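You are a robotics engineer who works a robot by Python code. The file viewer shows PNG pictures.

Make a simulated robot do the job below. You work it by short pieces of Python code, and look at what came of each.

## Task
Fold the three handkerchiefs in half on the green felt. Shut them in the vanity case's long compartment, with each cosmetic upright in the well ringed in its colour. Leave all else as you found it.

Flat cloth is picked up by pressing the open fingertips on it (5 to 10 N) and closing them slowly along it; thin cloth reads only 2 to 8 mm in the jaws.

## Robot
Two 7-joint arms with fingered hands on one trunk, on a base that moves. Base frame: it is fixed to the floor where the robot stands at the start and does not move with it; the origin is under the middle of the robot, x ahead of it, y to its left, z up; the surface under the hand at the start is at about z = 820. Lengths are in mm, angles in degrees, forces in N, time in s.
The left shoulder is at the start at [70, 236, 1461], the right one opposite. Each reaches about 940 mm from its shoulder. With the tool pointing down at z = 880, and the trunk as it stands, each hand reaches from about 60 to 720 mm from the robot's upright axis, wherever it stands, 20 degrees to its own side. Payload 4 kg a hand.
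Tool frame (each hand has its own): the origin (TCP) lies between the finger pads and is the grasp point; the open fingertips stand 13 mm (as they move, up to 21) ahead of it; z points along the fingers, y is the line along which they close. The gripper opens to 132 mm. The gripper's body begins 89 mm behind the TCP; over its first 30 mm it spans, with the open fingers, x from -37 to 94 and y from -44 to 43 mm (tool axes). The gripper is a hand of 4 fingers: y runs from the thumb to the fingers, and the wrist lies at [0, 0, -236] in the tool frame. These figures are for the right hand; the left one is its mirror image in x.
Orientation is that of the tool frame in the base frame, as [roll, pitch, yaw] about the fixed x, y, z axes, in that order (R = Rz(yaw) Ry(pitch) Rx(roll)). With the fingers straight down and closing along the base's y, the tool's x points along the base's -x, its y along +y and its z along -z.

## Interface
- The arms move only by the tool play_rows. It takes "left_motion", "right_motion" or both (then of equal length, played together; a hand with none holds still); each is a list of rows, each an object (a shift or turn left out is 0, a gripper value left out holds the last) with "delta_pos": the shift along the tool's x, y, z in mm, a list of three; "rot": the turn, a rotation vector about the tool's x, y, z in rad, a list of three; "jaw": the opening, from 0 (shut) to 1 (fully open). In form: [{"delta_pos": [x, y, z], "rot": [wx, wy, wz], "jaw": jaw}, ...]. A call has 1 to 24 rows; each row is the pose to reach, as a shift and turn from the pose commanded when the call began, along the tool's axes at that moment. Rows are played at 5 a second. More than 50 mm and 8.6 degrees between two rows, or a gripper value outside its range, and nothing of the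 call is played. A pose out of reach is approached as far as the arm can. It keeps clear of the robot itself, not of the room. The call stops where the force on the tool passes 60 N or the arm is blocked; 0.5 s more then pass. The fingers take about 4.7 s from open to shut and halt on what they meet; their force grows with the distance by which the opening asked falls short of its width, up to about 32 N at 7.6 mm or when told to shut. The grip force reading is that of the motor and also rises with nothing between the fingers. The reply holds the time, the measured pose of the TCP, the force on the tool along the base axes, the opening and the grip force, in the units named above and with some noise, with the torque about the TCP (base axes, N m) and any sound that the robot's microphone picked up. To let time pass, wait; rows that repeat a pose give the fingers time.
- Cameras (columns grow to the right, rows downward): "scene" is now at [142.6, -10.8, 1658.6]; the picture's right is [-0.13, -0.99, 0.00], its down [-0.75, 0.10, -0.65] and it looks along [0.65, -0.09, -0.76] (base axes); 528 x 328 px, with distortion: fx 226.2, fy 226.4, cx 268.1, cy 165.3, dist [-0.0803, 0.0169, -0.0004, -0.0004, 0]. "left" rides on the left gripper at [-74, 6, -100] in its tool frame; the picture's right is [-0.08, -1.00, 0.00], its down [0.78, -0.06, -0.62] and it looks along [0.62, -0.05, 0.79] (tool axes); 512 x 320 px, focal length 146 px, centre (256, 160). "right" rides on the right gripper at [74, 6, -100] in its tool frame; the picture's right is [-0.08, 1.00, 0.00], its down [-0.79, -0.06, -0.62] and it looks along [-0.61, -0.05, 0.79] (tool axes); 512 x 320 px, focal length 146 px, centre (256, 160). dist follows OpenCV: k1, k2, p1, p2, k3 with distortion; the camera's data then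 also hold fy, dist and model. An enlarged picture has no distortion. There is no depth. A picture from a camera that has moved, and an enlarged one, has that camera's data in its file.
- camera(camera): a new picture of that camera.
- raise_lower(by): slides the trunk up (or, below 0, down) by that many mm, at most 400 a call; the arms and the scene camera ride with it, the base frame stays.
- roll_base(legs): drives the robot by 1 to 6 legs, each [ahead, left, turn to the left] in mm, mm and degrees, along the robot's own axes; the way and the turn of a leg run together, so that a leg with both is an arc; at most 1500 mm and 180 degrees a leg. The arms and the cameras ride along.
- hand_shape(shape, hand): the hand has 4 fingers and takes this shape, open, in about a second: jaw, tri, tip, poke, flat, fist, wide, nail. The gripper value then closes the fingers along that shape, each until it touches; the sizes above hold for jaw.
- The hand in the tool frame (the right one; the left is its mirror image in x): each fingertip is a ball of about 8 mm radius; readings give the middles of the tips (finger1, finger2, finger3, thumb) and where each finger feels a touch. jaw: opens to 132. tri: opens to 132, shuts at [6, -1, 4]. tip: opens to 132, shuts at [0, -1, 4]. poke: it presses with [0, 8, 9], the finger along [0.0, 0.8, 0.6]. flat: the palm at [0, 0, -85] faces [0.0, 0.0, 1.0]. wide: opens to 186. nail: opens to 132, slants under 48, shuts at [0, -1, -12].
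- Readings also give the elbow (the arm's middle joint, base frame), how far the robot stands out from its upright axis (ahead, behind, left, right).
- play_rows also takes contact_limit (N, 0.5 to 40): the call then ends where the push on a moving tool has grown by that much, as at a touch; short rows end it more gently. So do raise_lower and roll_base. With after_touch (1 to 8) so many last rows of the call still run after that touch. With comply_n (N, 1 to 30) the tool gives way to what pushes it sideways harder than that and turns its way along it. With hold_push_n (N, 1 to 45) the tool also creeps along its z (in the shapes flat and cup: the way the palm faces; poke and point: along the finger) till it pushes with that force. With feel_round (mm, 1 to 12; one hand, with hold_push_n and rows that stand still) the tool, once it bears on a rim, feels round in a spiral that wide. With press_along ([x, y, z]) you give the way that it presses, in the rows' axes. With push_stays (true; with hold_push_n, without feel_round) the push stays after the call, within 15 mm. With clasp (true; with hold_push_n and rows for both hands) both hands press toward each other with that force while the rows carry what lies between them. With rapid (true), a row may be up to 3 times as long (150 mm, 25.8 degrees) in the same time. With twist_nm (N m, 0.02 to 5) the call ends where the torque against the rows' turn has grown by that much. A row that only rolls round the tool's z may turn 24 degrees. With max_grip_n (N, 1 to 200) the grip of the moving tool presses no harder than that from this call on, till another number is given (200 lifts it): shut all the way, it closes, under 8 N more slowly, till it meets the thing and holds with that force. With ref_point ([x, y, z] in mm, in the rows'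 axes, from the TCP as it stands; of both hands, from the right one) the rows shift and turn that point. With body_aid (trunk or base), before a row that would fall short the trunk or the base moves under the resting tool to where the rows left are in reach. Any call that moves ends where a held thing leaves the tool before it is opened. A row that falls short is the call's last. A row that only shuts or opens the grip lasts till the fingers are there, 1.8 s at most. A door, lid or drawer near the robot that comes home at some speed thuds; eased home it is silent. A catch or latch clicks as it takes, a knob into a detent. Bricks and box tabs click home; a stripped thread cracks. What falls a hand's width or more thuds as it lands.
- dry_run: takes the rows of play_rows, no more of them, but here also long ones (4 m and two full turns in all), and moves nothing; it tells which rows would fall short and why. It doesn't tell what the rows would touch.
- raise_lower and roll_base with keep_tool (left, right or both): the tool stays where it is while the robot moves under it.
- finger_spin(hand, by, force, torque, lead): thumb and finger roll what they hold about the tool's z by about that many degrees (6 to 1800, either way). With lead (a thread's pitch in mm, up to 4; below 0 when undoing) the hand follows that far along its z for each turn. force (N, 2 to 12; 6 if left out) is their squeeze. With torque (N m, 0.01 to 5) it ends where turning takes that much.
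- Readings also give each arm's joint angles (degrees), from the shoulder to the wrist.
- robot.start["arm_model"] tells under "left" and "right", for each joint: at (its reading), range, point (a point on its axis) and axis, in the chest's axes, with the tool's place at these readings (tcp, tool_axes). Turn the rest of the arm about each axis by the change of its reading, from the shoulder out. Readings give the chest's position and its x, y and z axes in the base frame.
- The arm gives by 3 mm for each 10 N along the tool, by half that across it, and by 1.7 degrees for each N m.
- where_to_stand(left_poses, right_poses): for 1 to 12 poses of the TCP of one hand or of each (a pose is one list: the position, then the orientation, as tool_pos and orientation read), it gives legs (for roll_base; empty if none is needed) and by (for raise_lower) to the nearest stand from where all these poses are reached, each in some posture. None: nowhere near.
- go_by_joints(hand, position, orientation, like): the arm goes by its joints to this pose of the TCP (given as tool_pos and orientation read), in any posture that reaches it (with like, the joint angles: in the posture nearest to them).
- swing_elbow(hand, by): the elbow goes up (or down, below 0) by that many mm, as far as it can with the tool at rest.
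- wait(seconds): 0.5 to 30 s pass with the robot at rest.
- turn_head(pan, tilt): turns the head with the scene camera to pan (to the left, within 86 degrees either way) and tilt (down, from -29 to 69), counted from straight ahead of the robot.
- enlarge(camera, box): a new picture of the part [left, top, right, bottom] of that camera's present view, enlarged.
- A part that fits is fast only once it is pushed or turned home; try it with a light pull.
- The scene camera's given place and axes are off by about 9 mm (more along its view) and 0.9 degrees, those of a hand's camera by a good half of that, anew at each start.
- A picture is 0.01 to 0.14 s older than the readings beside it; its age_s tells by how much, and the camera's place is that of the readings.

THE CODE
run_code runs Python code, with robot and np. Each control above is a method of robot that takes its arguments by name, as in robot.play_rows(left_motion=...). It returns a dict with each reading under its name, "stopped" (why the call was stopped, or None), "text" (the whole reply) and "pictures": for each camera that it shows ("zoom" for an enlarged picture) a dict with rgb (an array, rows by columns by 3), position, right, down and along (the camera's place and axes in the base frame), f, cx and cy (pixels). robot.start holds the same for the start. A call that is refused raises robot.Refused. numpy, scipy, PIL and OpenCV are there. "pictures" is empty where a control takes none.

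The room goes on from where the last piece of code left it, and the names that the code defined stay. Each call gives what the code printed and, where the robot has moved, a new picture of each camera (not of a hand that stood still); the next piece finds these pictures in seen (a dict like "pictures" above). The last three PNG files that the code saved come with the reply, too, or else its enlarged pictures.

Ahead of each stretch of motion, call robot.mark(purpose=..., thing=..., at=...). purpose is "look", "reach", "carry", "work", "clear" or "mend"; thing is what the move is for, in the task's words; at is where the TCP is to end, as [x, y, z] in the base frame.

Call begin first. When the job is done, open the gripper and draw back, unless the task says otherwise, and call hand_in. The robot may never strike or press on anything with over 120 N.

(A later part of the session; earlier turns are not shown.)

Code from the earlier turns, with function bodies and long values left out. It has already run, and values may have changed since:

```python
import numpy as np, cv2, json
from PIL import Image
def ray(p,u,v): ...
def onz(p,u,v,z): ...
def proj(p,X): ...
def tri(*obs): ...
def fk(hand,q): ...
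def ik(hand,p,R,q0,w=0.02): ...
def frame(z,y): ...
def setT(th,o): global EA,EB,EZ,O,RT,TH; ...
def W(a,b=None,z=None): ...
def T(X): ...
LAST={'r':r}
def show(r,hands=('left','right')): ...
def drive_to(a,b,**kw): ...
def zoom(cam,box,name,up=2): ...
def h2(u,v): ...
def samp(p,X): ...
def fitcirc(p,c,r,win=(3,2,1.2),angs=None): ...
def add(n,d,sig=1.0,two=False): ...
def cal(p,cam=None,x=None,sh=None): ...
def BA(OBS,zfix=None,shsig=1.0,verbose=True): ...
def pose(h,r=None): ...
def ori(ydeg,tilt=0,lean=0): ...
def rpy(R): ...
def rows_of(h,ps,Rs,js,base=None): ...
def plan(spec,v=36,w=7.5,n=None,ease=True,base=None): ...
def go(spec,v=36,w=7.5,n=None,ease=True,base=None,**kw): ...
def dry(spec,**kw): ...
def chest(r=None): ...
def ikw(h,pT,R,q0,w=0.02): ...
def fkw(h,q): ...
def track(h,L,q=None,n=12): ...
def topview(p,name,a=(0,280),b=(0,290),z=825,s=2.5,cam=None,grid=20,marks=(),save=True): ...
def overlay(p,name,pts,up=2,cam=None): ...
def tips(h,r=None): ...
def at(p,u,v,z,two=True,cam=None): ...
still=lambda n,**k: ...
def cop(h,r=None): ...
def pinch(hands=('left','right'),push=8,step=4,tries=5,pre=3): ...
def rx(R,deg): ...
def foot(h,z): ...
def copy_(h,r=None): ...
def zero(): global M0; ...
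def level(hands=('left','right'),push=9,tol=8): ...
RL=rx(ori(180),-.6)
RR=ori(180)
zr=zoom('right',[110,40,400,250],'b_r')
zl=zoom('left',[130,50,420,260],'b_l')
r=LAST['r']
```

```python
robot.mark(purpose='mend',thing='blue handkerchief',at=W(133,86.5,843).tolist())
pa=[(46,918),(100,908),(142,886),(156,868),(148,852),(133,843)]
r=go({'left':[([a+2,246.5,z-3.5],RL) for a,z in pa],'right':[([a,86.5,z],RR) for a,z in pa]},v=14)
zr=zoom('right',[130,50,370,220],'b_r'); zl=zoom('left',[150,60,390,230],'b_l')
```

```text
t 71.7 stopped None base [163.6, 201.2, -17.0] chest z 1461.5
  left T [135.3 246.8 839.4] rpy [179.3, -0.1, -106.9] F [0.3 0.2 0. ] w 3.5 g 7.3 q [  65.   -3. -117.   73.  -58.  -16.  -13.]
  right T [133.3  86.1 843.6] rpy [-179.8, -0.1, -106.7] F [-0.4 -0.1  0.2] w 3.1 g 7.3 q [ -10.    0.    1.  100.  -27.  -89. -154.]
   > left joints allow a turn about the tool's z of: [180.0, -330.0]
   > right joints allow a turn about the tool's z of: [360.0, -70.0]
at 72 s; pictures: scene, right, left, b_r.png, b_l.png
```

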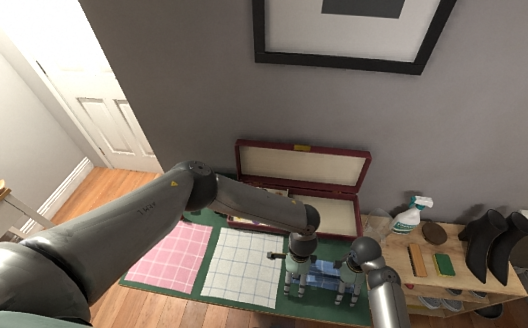

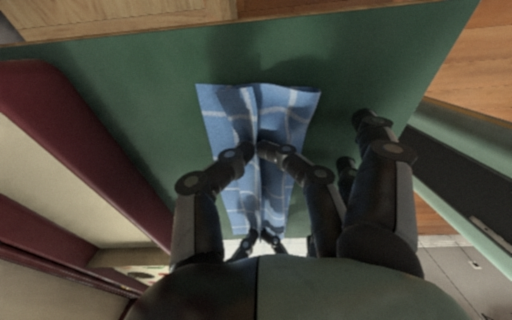

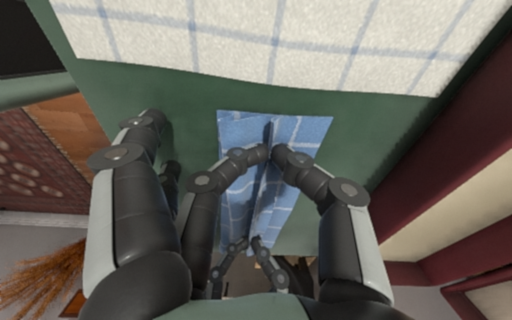

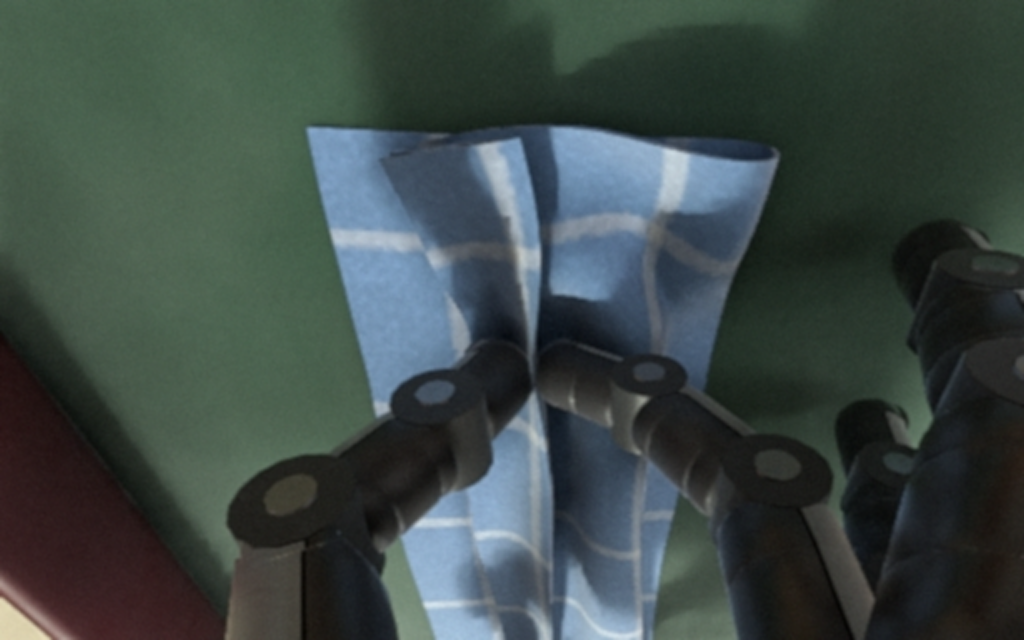

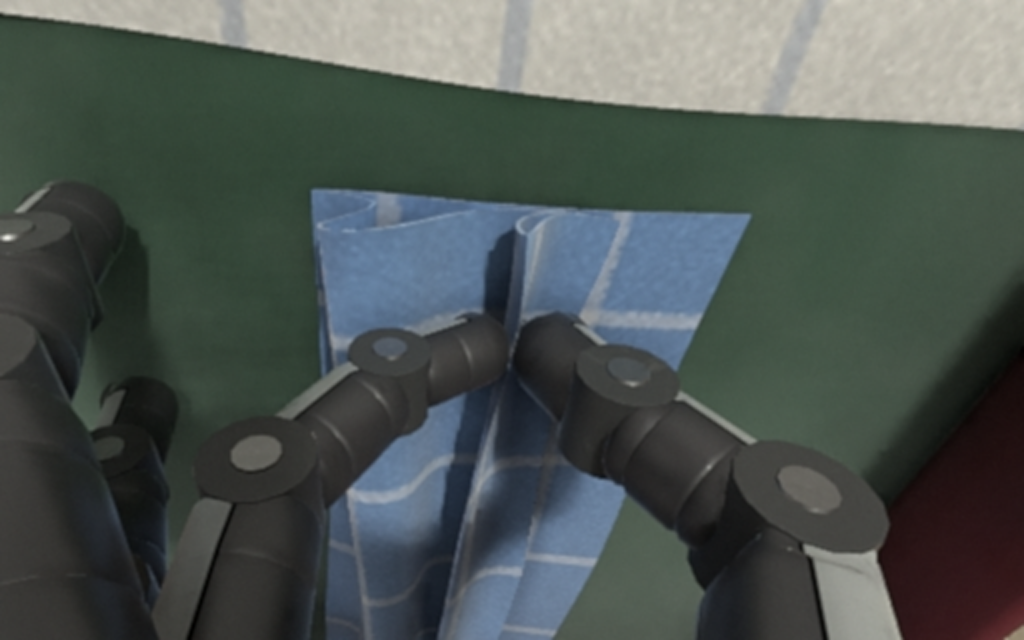

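```python
pa=[(110,880),(45,900),(-5,880),(-34,852)]
spec={'left':[([a+2,246.5,z-3.5],RL) for a,z in pa],'right':[([a,86.5,z],RR) for a,z in pa]}
m=plan(spec,v=18); t=robot.dry_run(**m)['text']; print(t.split('\n')[0])
if t.startswith('every row'):
    robot.mark(purpose='mend',thing='blue handkerchief',at=W(-34,86.5,852).tolist())
    r=go(spec,v=18)
    zr=zoom('right',[80,40,320,210],'b_r'); zl=zoom('left',[200,60,440,230],'b_l')
```

```text
every row is in reach
t 74.9 stopped None base [163.6, 201.1, -17.0] chest z 1461.3
  left T [-31.9 245.7 849. ] rpy [179.2, 0.0, -106.9] F [0.2 0.2 0. ] w 3.5 g 7.0 q [  58.   -4. -120.   95.  -65.  -33.   10.]
  right T [-33.8  86.4 852. ] rpy [-179.9, 0.4, -107.3] F [0.3 0.1 0.1] w 3.1 g 7.1 q [ -37.    6.   -1.  120.  -30.  -81. -146.]
   > left joints allow a turn about the tool's z of: [200.0, -180.0]
   > right joints allow a turn about the tool's z of: [240.0, -120.0]
at 75 s; pictures: scene, right, left, b_r.png, b_l.png
```

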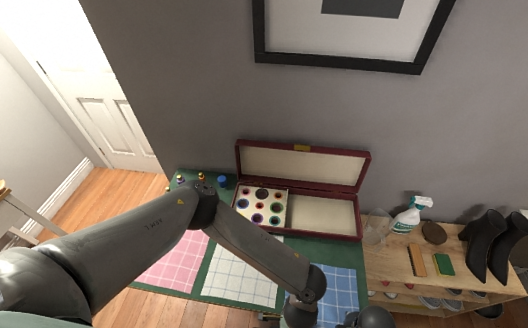

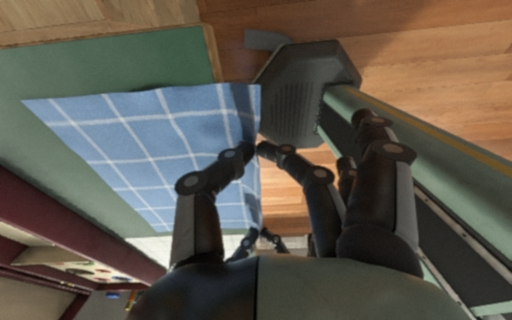

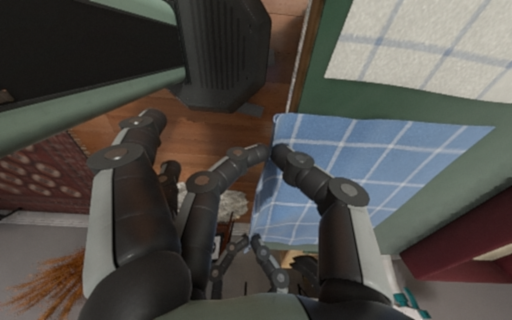

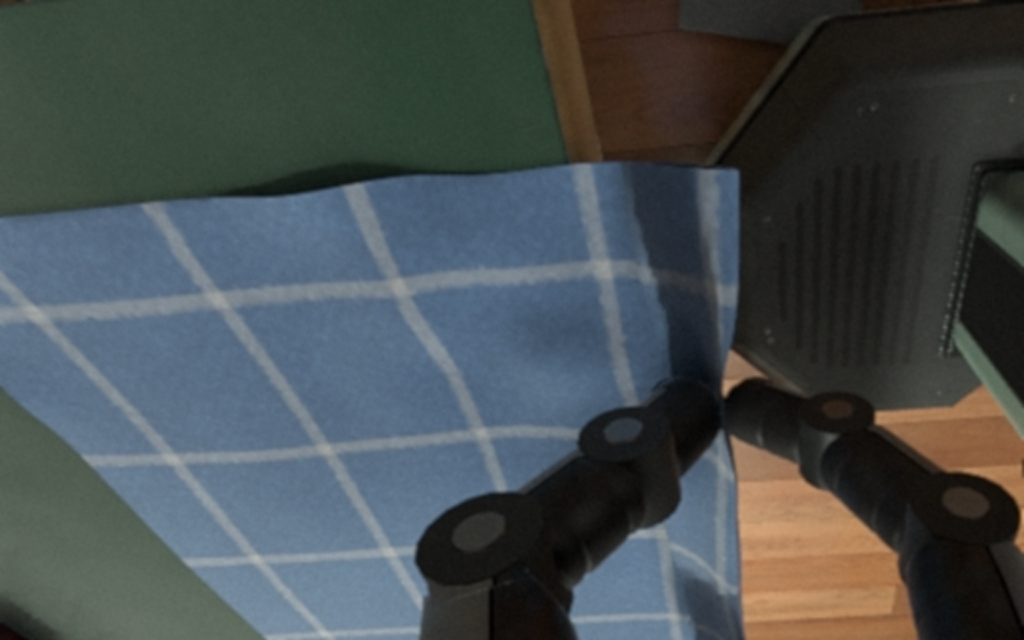

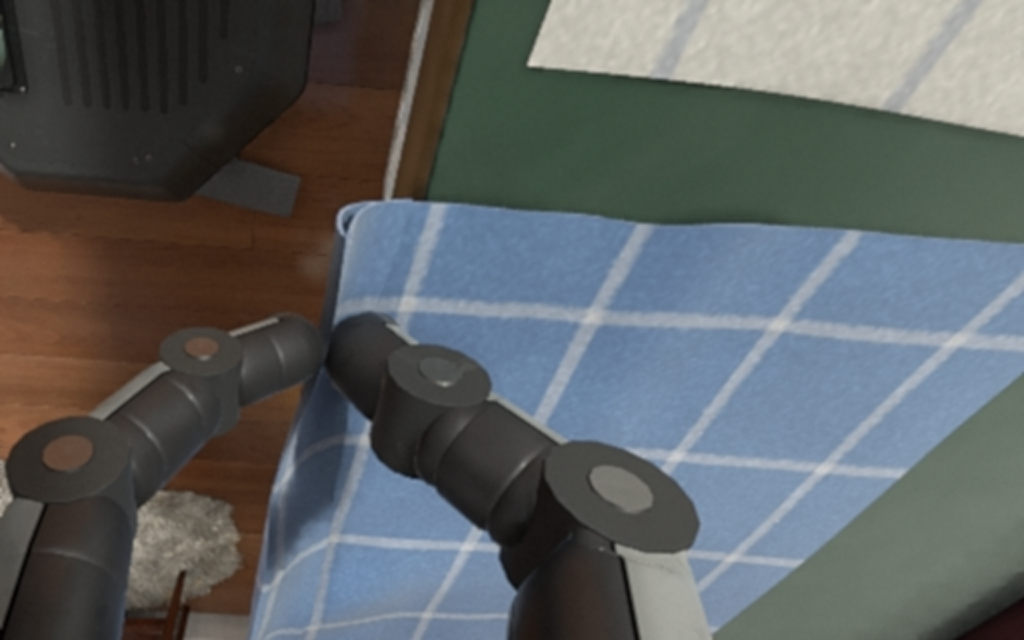

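```python
zr=zoom('right',[10,70,170,170],'b_r'); zl=zoom('left',[350,100,510,200],'b_l')
print('R',at(seen['right'],22,100,825,False,'right').round(1),'L',at(seen['left'],494,127,823,False,'left').round(1))
a=topview(seen['right'],'tr',a=(-40,230),b=(0,300),s=2,cam='right',save=False); b=topview(seen['left'],'tl',a=(-40,230),b=(0,300),s=2,z=823,cam='left',save=False)
Image.fromarray(np.hstack([b,a])).save('t.png')
```

```text
R [172.1  33.4 825. ] L [173.8 278.9 823. ]
at 75 s; pictures: b_r.png, b_l.png, t.png
```

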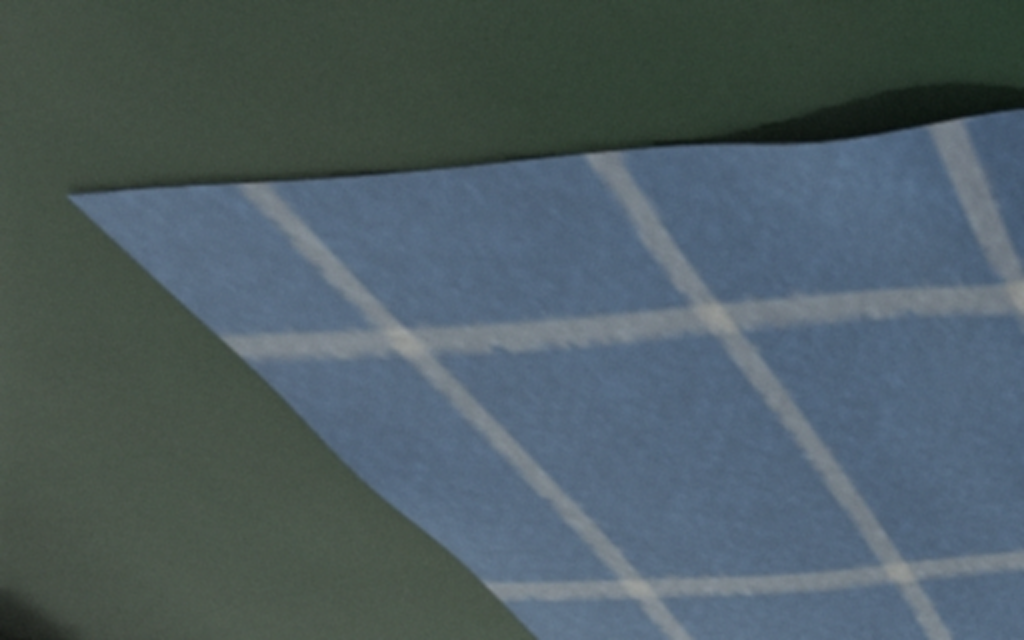

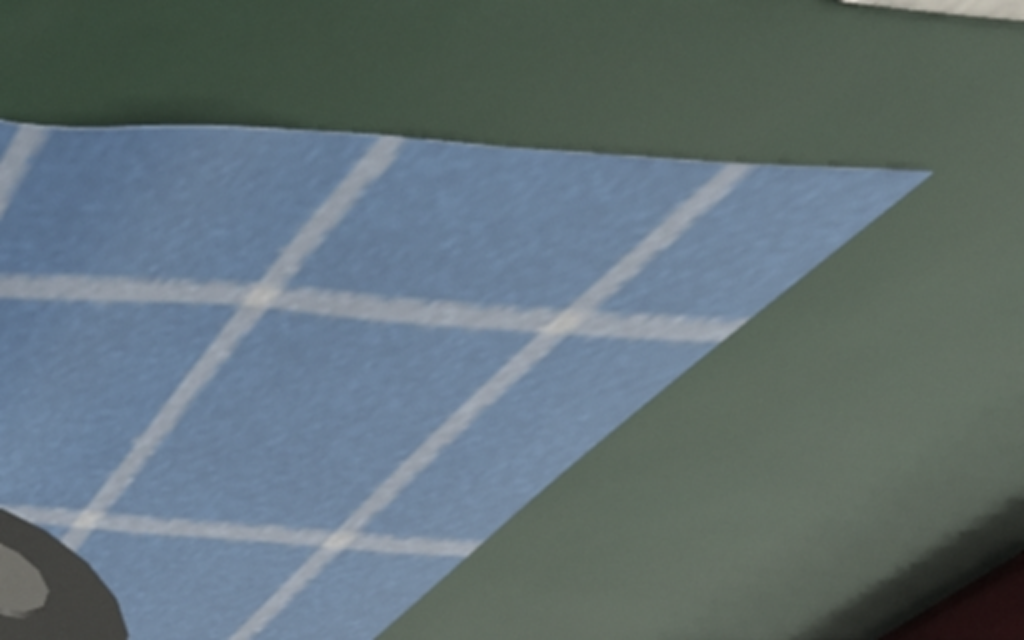

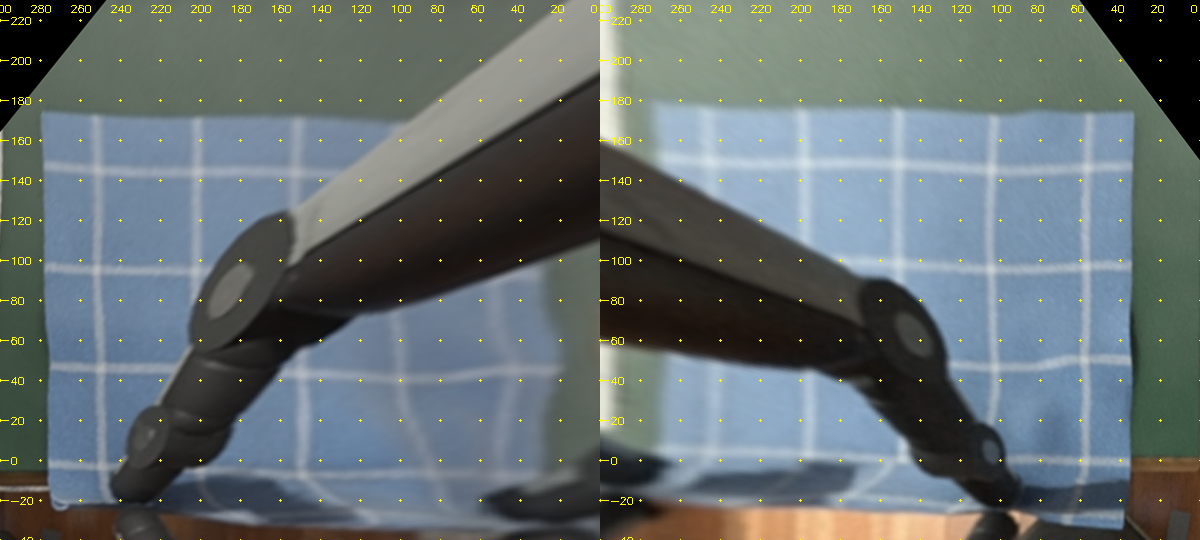

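```python
robot.mark(purpose='work',thing='blue handkerchief',at=W(120,88,843).tolist())
pa=[(5,870),(65,876),(112,870),(126,857),(120,843)]
r=go({'left':[([a+1.5,245.5,z-3.5],RL) for a,z in pa],'right':[([a,88,z],RR) for a,z in pa]},v=14)
zr=zoom('right',[130,50,370,220],'b_r'); zl=zoom('left',[150,60,390,230],'b_l')
```

```text
t 78.6 stopped None base [163.6, 201.2, -17.0] chest z 1461.8
  left T [120.7 244.7 839.2] rpy [179.6, 0.0, -107.5] F [0.1 0.2 0.1] w 3.5 g 6.8 q [  64.   -3. -118.   75.  -59.  -18.  -11.]
  right T [119.9  88.4 842.6] rpy [180.0, -0.2, -107.0] F [0.1 0.1 0.5] w 3.1 g 7.1 q [ -12.    0.    2.  101.  -32.  -89. -150.]
   > left joints allow a turn about the tool's z of: [180.0, -340.0]
   > right joints allow a turn about the tool's z of: [360.0, -70.0]
at 79 s; pictures: scene, right, left, b_r.png, b_l.png
```

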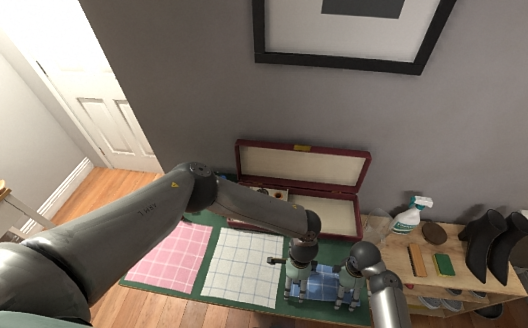

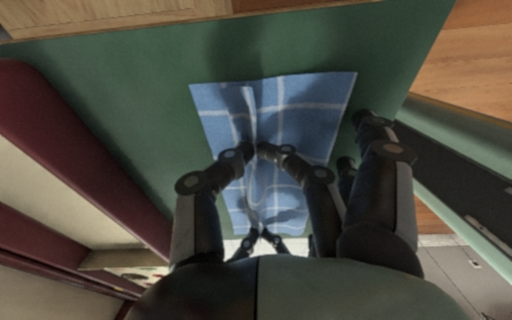

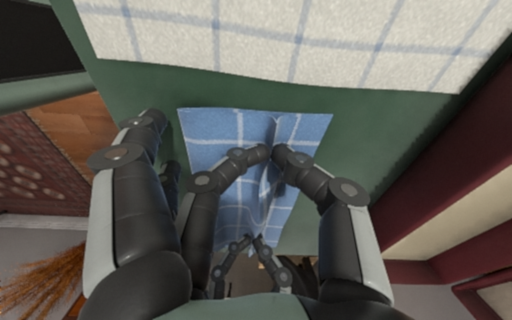

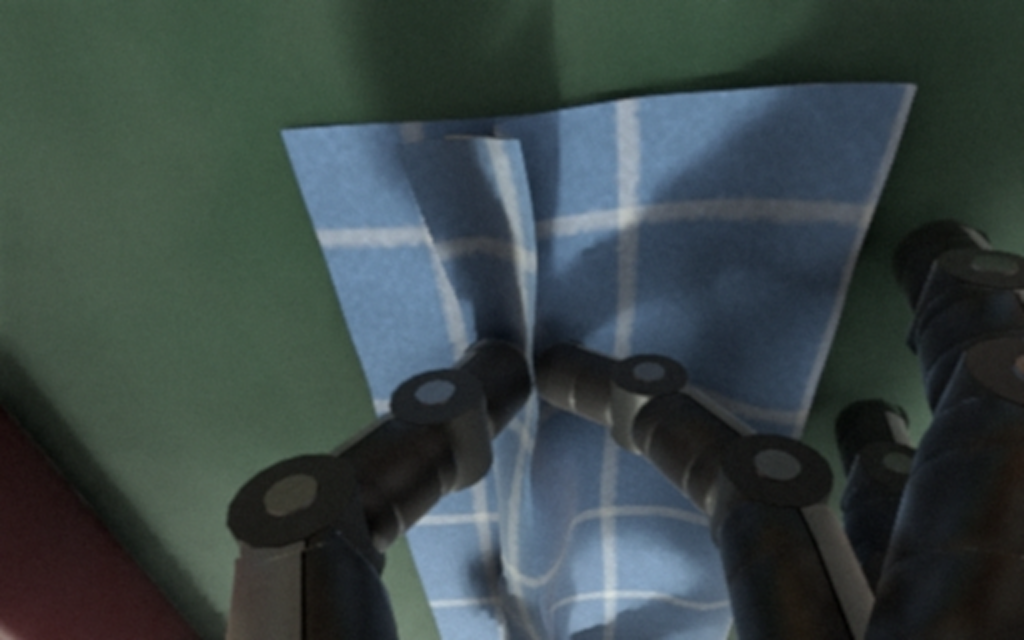

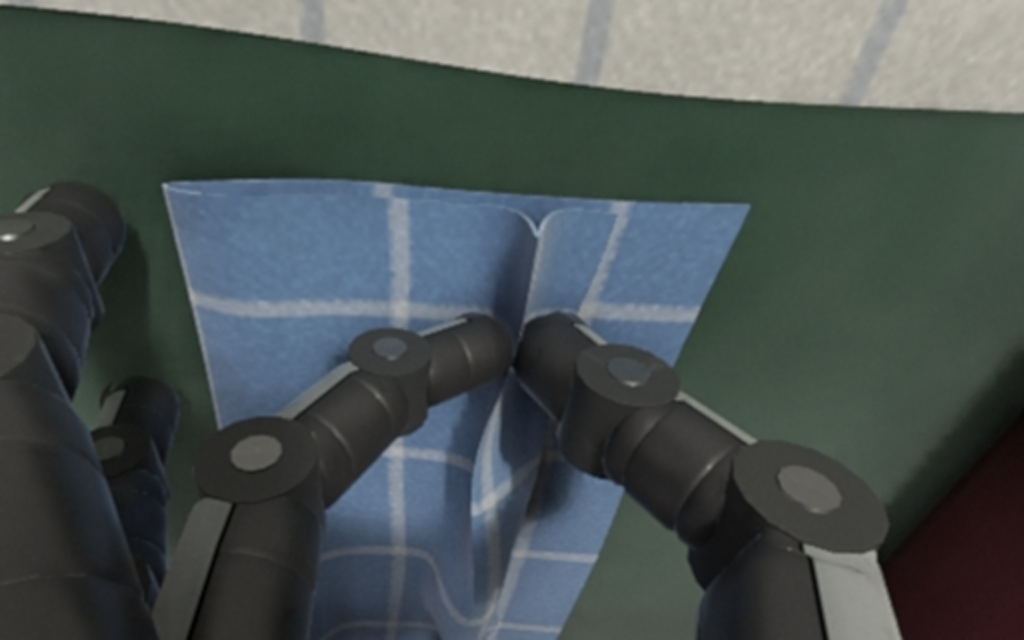

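```python
robot.mark(purpose='work',thing='blue handkerchief',at=W(143,88,838).tolist())
rows=still(3,delta_pos=[0,0,3])+[{'delta_pos':[0,-23*k/6,3],'jaw':(10+18*k/6)/132} for k in range(1,7)]
r=robot.play_rows(left_motion=rows,right_motion=rows,hold_push_n=4); show(r)
print(r['left_fingertips'],r['right_fingertips'])
zr=zoom('right',[150,50,390,240],'b_r'); zl=zoom('left',[130,70,370,260],'b_l')
```

```text
t 80.9 stopped None base [163.6, 201.1, -17.0] chest z 1461.8
  left T [144.1 245.1 836.4] rpy [179.7, 0.0, -107.4] F [-0.2 -0.1  0.1] w 26.6 g 0.1 q [  65.   -4. -117.   71.  -58.  -16.  -15.]
  right T [143.   88.7 840. ] rpy [180.0, -0.2, -106.9] F [-0.6  0.1  1.2] w 29.3 g 0.0 q [  -8.    1.    2.   97.  -32.  -89. -149.]
   > left joints allow a turn about the tool's z of: [180.0, -330.0]
   > right joints allow a turn about the tool's z of: [360.0, -70.0]
[[-22.6, 101.9, -10.4], [-0.1, 21.2, 4.6], [23.4, 102.3, -12.1], [0.6, -23.3, 3.8]] [[22.7, 101.8, -12.2], [0.0, 21.2, 5.4], [-22.8, 102.5, -11.9], [0.2, -25.1, 3.8]]
at 81 s; pictures: scene, right, left, b_r.png, b_l.png
```

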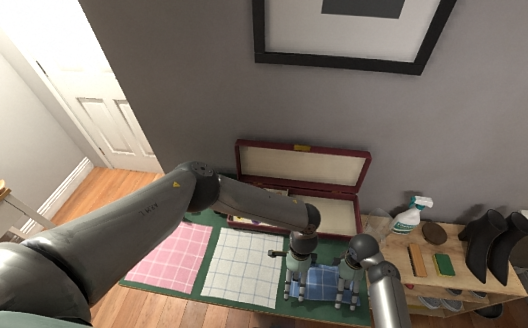

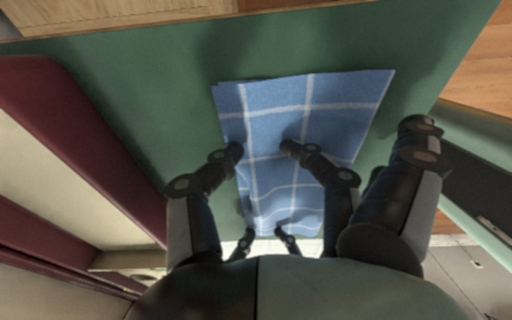

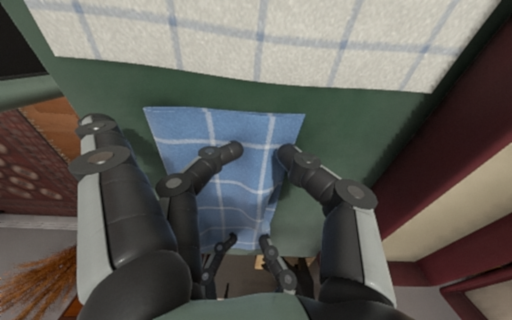

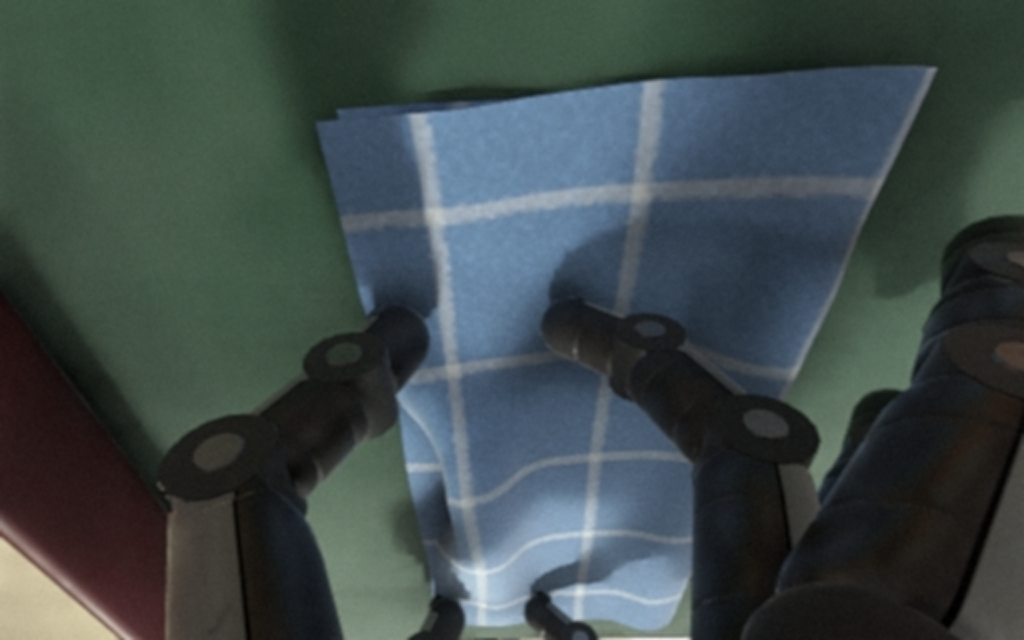

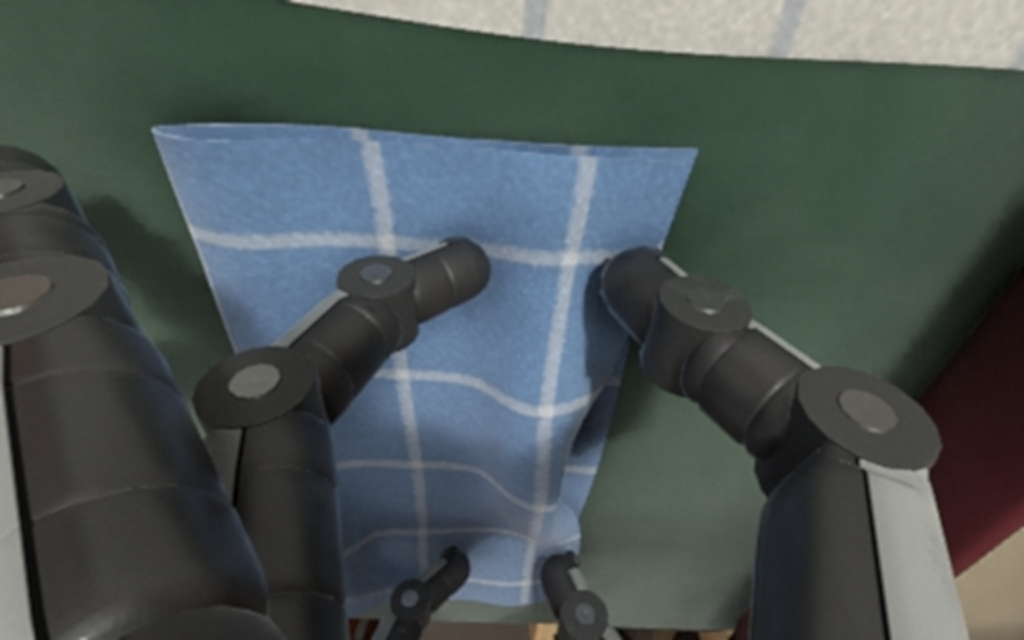

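```python
RL=rx(ori(180),-.4); RR=ori(180)
robot.mark(purpose='reach',thing='white handkerchief',at=W(140,343,872).tolist())
r=go({'left':[([144,250,872],RL,27),([140,380,895],RL,27),([136,513,869],RL,27)],'right':[([143,93,875],RR,27),([142,215,898],RR,27),([140,343,872],RR,27)]},v=34)
zr=zoom('right',[100,50,420,250],'b_r'); zl=zoom('left',[100,50,420,250],'b_l'); zs=zoom('scene',[270,235,380,328],'c_s')
```

```text
t 84.5 stopped None base [163.6, 201.2, -17.0] chest z 1461.2
  left T [134.8 513.5 869.4] rpy [179.6, 0.0, -106.9] F [-0.1  0.2 -0.1] w 26.6 g 0.0 q [  74.   38. -124.  102.  -49.  -20.  -30.]
  right T [140.1 342.9 870.5] rpy [179.9, -0.3, -107.0] F [-0.4  0.2  0.6] w 27.5 g 0.0 q [   6.   -5.  -35.   85.  -26.  -93. -119.]
   > left joints allow a turn about the tool's z of: [150.0, -220.0]
   > right joints allow a turn about the tool's z of: [160.0, -70.0]
at 84 s; pictures: scene, right, left, b_r.png, b_l.png, c_s.png
```

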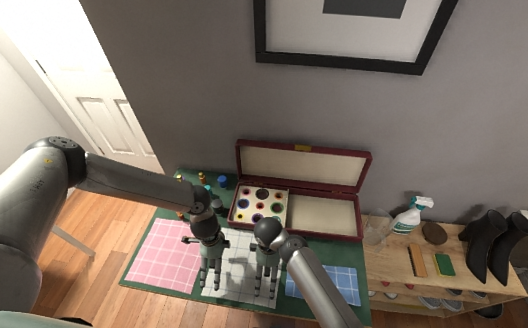

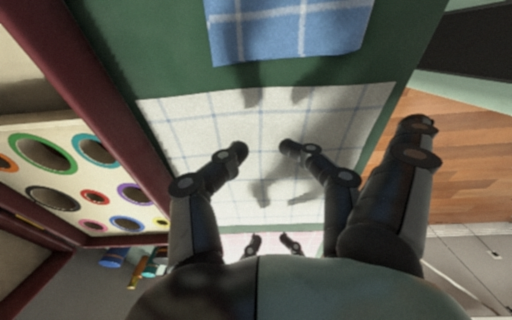

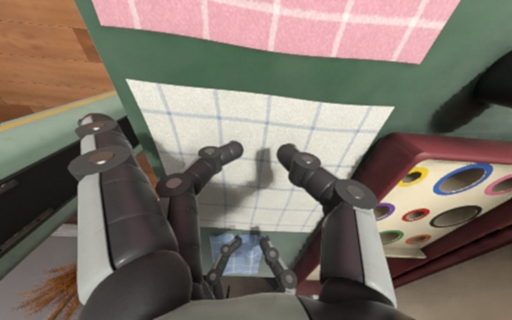

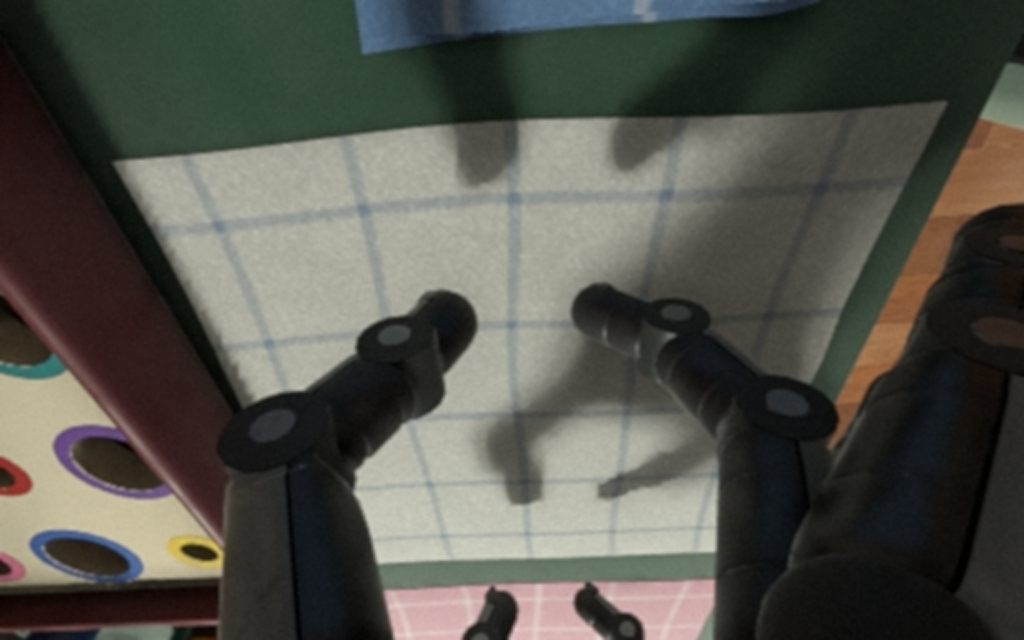

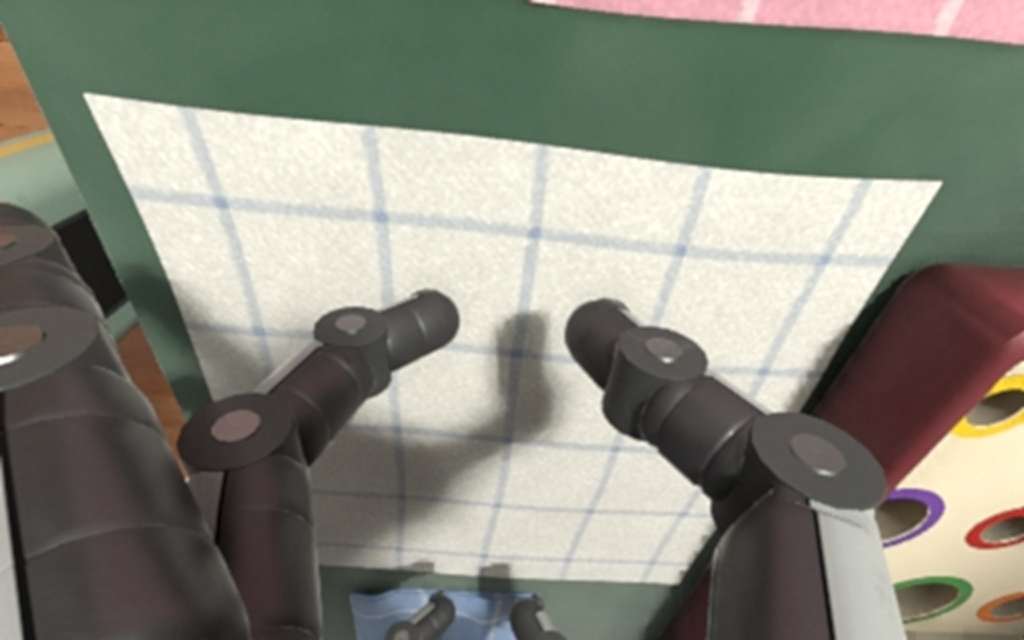

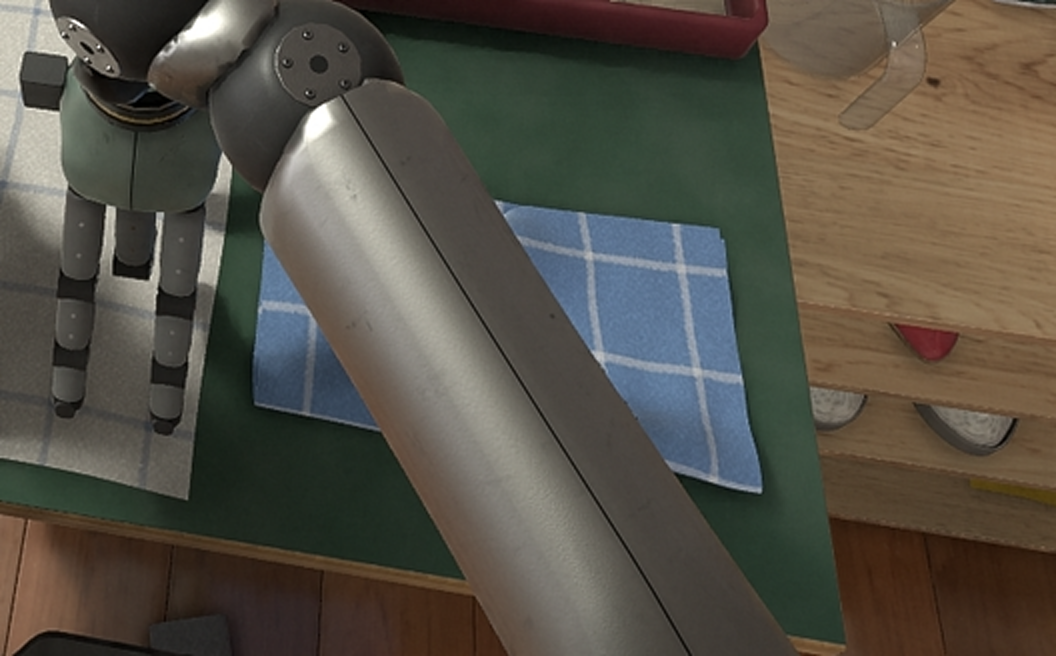

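```python
a1,a2=at(zr,113,162,825),at(zr,947,101,825); print(a1.round(1),a2.round(1),(a1+a2)/2,at(zr,514,240,825))
b1,b2=at(zl,84,93,823),at(zl,942,182,823); print(b1.round(1),b2.round(1),(b1+b2)/2,at(zl,531,270,823))
print(T(tips('left'))[[1,3]].mean(0).round(1),T(tips('right'))[[1,3]].mean(0).round(1))
# where the tips appear against where the readings put them
for h,p,uv in [('left',zl,[(430,320),(602,335)]),('right',zr,[(600,311),(443,323)])]:
    for k,(u,v) in zip((1,3),uv):
        X=tips(h)[k]; print(h,k,(at(p,u,v,X[2])-T(X)).round(1))
```

```text
[263.3 303.2 825. ] [ 16.8 306.6 825. ] [140.052 304.915 825.   ] [141.696 338.689 825.   ]
[ 10.3 553.8 823. ] [261.2 550.4 823. ] [135.762 552.099 823.   ] [140.256 510.137 823.   ]
[135.8 513.2 865.2] [140.4 342.7 866.3]
left 1 [-2.8  1.4  0. ]
left 3 [-0.9  1.5  0. ]
right 1 [0.1 0.4 0. ]
right 3 [ 0.5 -0.2  0. ]
at 84 s; pictures: none, as the robot has not moved
```

```python
robot.mark(purpose='reach',thing='white handkerchief',at=W(140.3,343,838).tolist())
r=go({'left':[([138,513,839.5],RL)],'right':[([140.3,343,842.5],RR)]},v=14)
zero()
r=robot.play_rows(left_motion=still(5),right_motion=still(5),hold_push_n=9); show(r)
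print(copy_('left'),copy_('right'))
robot.mark(purpose='work',thing='white handkerchief',at=W(140.3,343,838).tolist())
r=robot.play_rows(left_motion=still(4,jaw=0),right_motion=still(4,jaw=0),max_grip_n=7); show(r)
print(r['left_fingertips'],r['right_fingertips'])
zr=zoom('right',[150,70,370,240],'b_r'); zl=zoom('left',[150,70,370,240],'b_l')
```

```text
t 85.7 stopped None base [163.6, 201.2, -17.0] chest z 1461.2
  left T [137.9 512.9 839.1] rpy [179.6, 0.0, -106.9] F [ 0.   0.2 -0.1] w 26.6 g 0.0 q [  70.   36. -124.   96.  -46.  -20.  -33.]
  right T [140.6 343.5 843.1] rpy [-179.8, 0.2, -107.4] F [-0.1  0.3  0.1] w 27.5 g 0.1 q [   7.   -4.  -37.   81.  -25.  -88. -118.]
   > left joints allow a turn about the tool's z of: [150.0, -230.0]
   > right joints allow a turn about the tool's z of: [110.0, -180.0]
t 86.9 stopped None base [163.6, 201.2, -17.0] chest z 1461.5
  left T [138.3 512.5 834. ] rpy [179.9, 0.0, -106.9] F [ 0.1  0.9 10. ] w 27.9 g 0.0 q [  70.   36. -124.   95.  -45.  -20.  -33.]
  right T [140.9 343.6 839.4] rpy [-180.0, 0.2, -107.2] F [-1.9 -0.9 10.1] w 26.8 g 0.2 q [   7.   -4.  -37.   79.  -25.  -87. -118.]
   > right_touch: [-, -, -, [-0.6, -24.8, 14.4]]
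   > left joints allow a turn about the tool's z of: [150.0, -230.0]
   > right joints allow a turn about the tool's z of: [110.0, -180.0]
(-12.9, 10.1) (-2.1, 10.0)
t 88.9 stopped stopped in row 1 (left hand): the held thing left the tool; the commanded pose is now the measured one base [163.5, 201.2, -17.0] chest z 1461.4
  left T [136.7 512.3 835. ] rpy [179.6, -0.2, -106.9] F [-1.2 -0.2  1.4] w 10.6 g 6.8 q [  70.   36. -124.   96.  -45.  -20.  -33.]
  right T [143.4 344.6 840.6] rpy [-179.5, 0.2, -107.3] F [0.5 0.4 2.1] w 8.4 g 3.4 q [   8.   -4.  -37.   80.  -25.  -87. -117.]
   > right_touch: [-, -, -, [-1.1, -7.1, 15.1]]
   > left joints allow a turn about the tool's z of: [150.0, -230.0]
   > right joints allow a turn about the tool's z of: [110.0, -180.0]
   > stopped in row 1 (left hand): the held thing left the tool; the commanded pose is now the measured one
[[-22.5, 98.5, -8.6], [0.3, 6.3, 6.1], [22.2, 100.7, -10.9], [-0.9, -22.6, 2.6]] [[23.1, 102.6, -12.4], [-0.5, 23.1, 6.2], [-23.1, 102.0, -11.7], [0.1, -5.9, 3.6]]
at 89 s; pictures: scene, right, left, b_r.png, b_l.png
```

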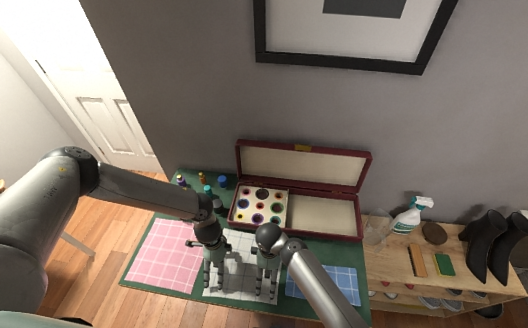

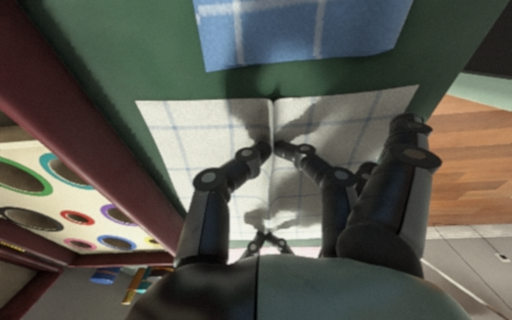

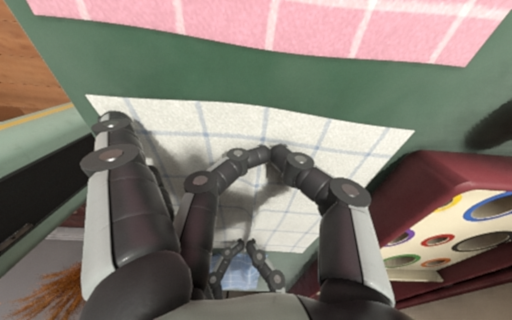

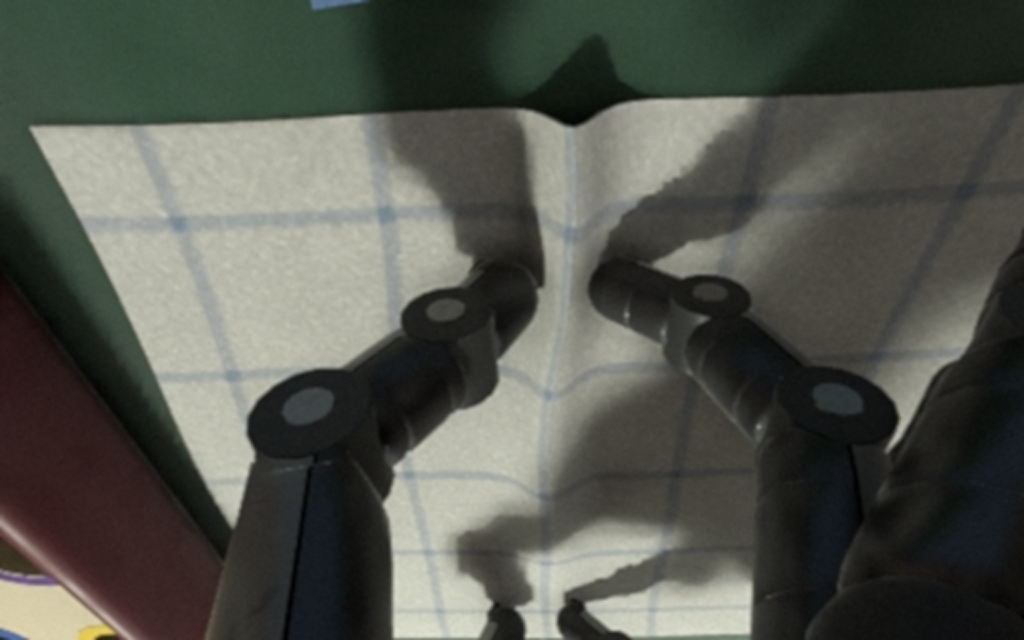

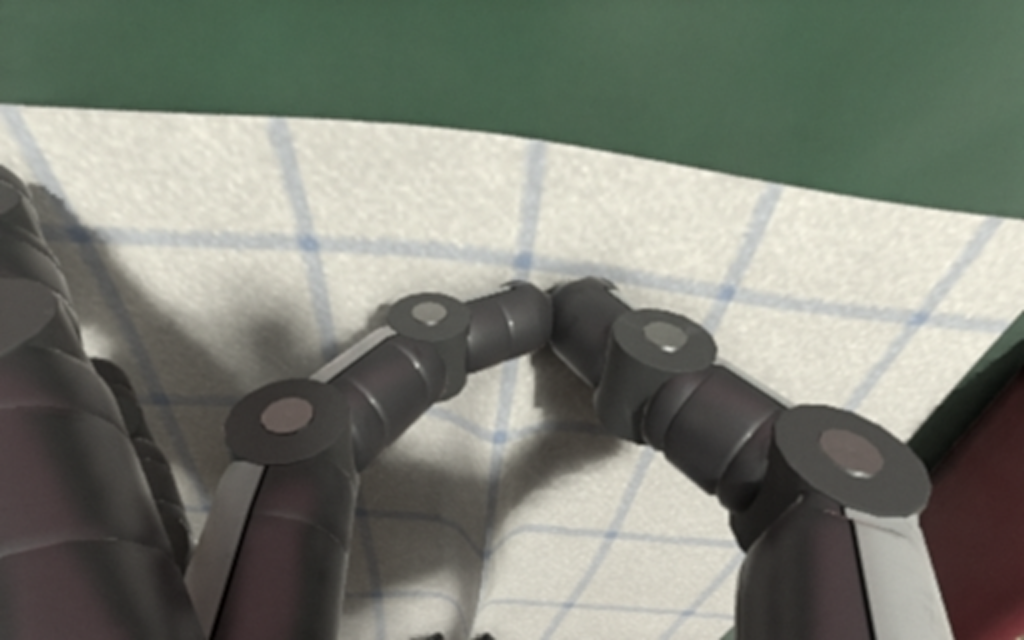

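```python
robot.mark(purpose='mend',thing='white handkerchief',at=W(138,513,850).tolist())
m=plan({'left':[([137,513,849],rx(ori(180),0),14),([138,513,850],None,30)]},n=6)
m['right_motion']=still(len(m['left_motion']),jaw=0)
r=robot.play_rows(**m,max_grip_n=7); show(r); print(r['left_fingertips'],r['right_fingertips'])
zr=zoom('right',[150,70,370,240],'b_r'); zl=zoom('left',[150,70,370,240],'b_l')
overlay(zl,'b_l',foot('left',822))
```

```text
t 92.3 stopped None base [163.6, 201.2, -17.0] chest z 1461.2
  left T [139.4 513.1 849.2] rpy [-179.8, -0.1, -106.9] F [ 0.   0.2 -0.1] w 29.7 g 0.1 q [  71.   37. -124.   98.  -47.  -21.  -32.]
  right T [143.7 343.9 841. ] rpy [-179.6, 0.2, -107.3] F [ 0.1 -0.1  0.1] w 4.0 g 6.8 q [   7.   -4.  -37.   80.  -25.  -87. -118.]
   > left joints allow a turn about the tool's z of: [150.0, -220.0]
   > right joints allow a turn about the tool's z of: [110.0, -180.0]
[[-23.5, 101.4, -10.2], [0.1, 23.4, 5.4], [23.0, 101.1, -11.9], [-0.1, -24.0, 3.6]] [[23.6, 77.3, 4.3], [-0.3, 15.2, 4.2], [-22.6, 77.3, 4.0], [0.0, -2.3, 2.5]]
at 92 s; pictures: scene, left, b_r.png, b_l.png
```

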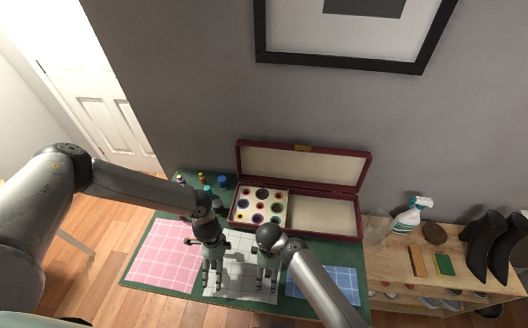

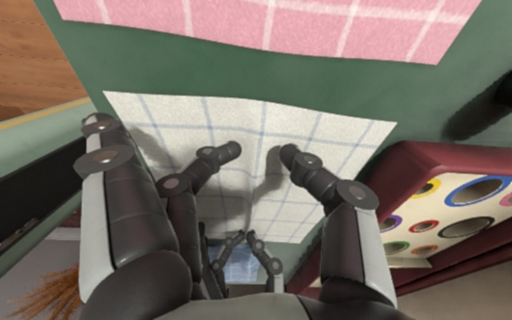

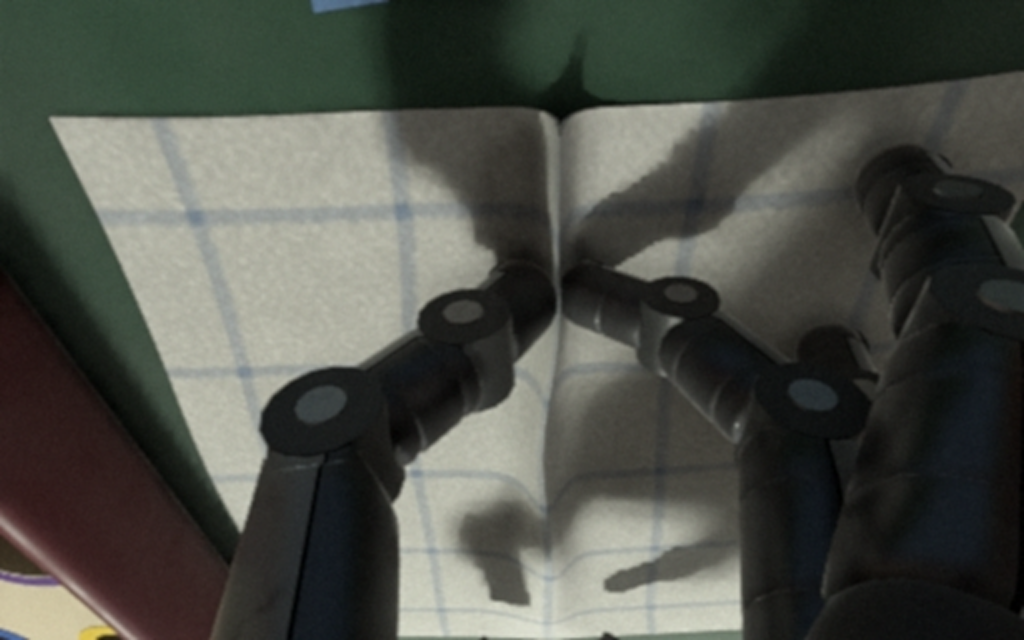

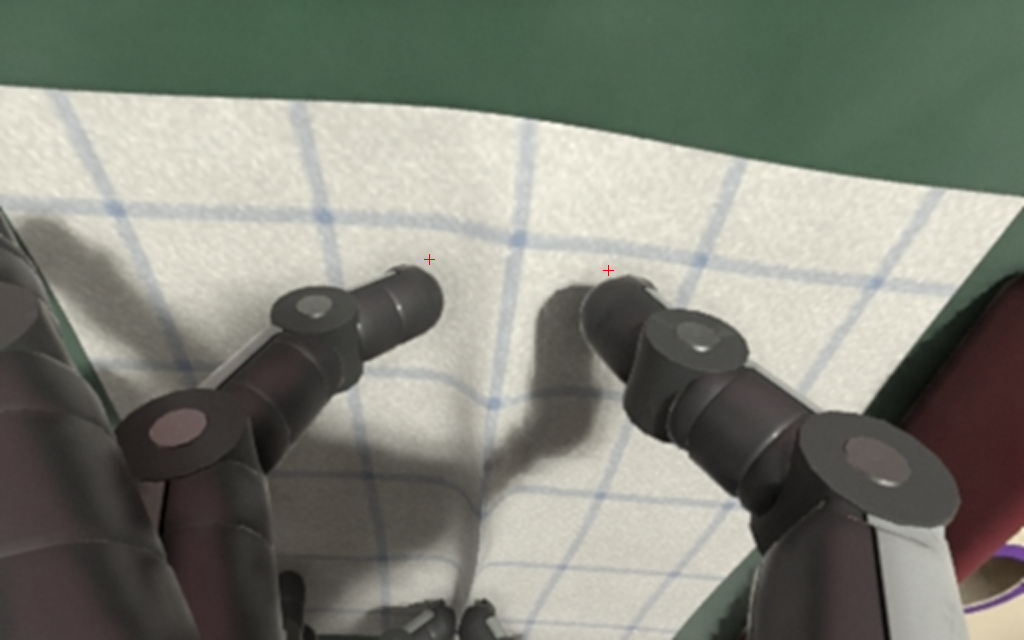

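```python
r=go({'left':[([139,513,838.5],rx(ori(180),0),34)]},v=8)
zero()
r=robot.play_rows(left_motion=still(5),hold_push_n=10); show(r,['left'])
print(copy_('left'),r['left_fingertips'])
if abs(copy_('left')[0])<13:
    r=robot.play_rows(left_motion=still(4,jaw=0),max_grip_n=7); show(r)
    print(r['left_fingertips'])
zl=zoom('left',[150,70,370,240],'b_l')
```

```text
t 93.5 stopped None base [163.6, 201.1, -17.0] chest z 1461.2
  left T [138.9 513.4 838. ] rpy [-179.9, 0.3, -107.4] F [ 0.   0.3 -0.1] w 32.8 g 0.2 q [  70.   36. -124.   96.  -46.  -21.  -33.]
   > left joints allow a turn about the tool's z of: [150.0, -230.0]
t 94.8 stopped None base [163.6, 201.2, -17.0] chest z 1461.6
  left T [139.  512.7 833.8] rpy [-179.8, 0.3, -107.5] F [-0.9  0.8 10.2] w 35.4 g 0.0 q [  70.   36. -124.   95.  -45.  -21.  -34.]
   > left joints allow a turn about the tool's z of: [150.0, -230.0]
(4.1, 10.3) [[-23.5, 101.4, -10.2], [0.4, 25.4, 4.4], [23.0, 101.1, -11.9], [0.5, -25.9, 2.9]]
t 96.7 stopped None base [163.6, 201.1, -17.0] chest z 1461.3
  left T [140.5 512.7 832.3] rpy [-179.6, 0.3, -107.4] F [ 1.6 -0.4  3.1] w 18.3 g 7.3 q [  69.   35. -124.   95.  -45.  -21.  -34.]
  right T [143.6 343.5 841.2] rpy [-179.6, 0.2, -107.3] F [-0.2 -0.2  0.4] w 4.0 g 7.3 q [   7.   -4.  -37.   80.  -25.  -87. -118.]
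   > left joints allow a turn about the tool's z of: [150.0, -230.0]
[[-23.0, 81.1, 2.0], [0.5, 8.9, 0.8], [22.8, 87.6, -0.5], [-0.4, -14.8, 1.6]]
at 97 s; pictures: scene, left, b_l.png
```

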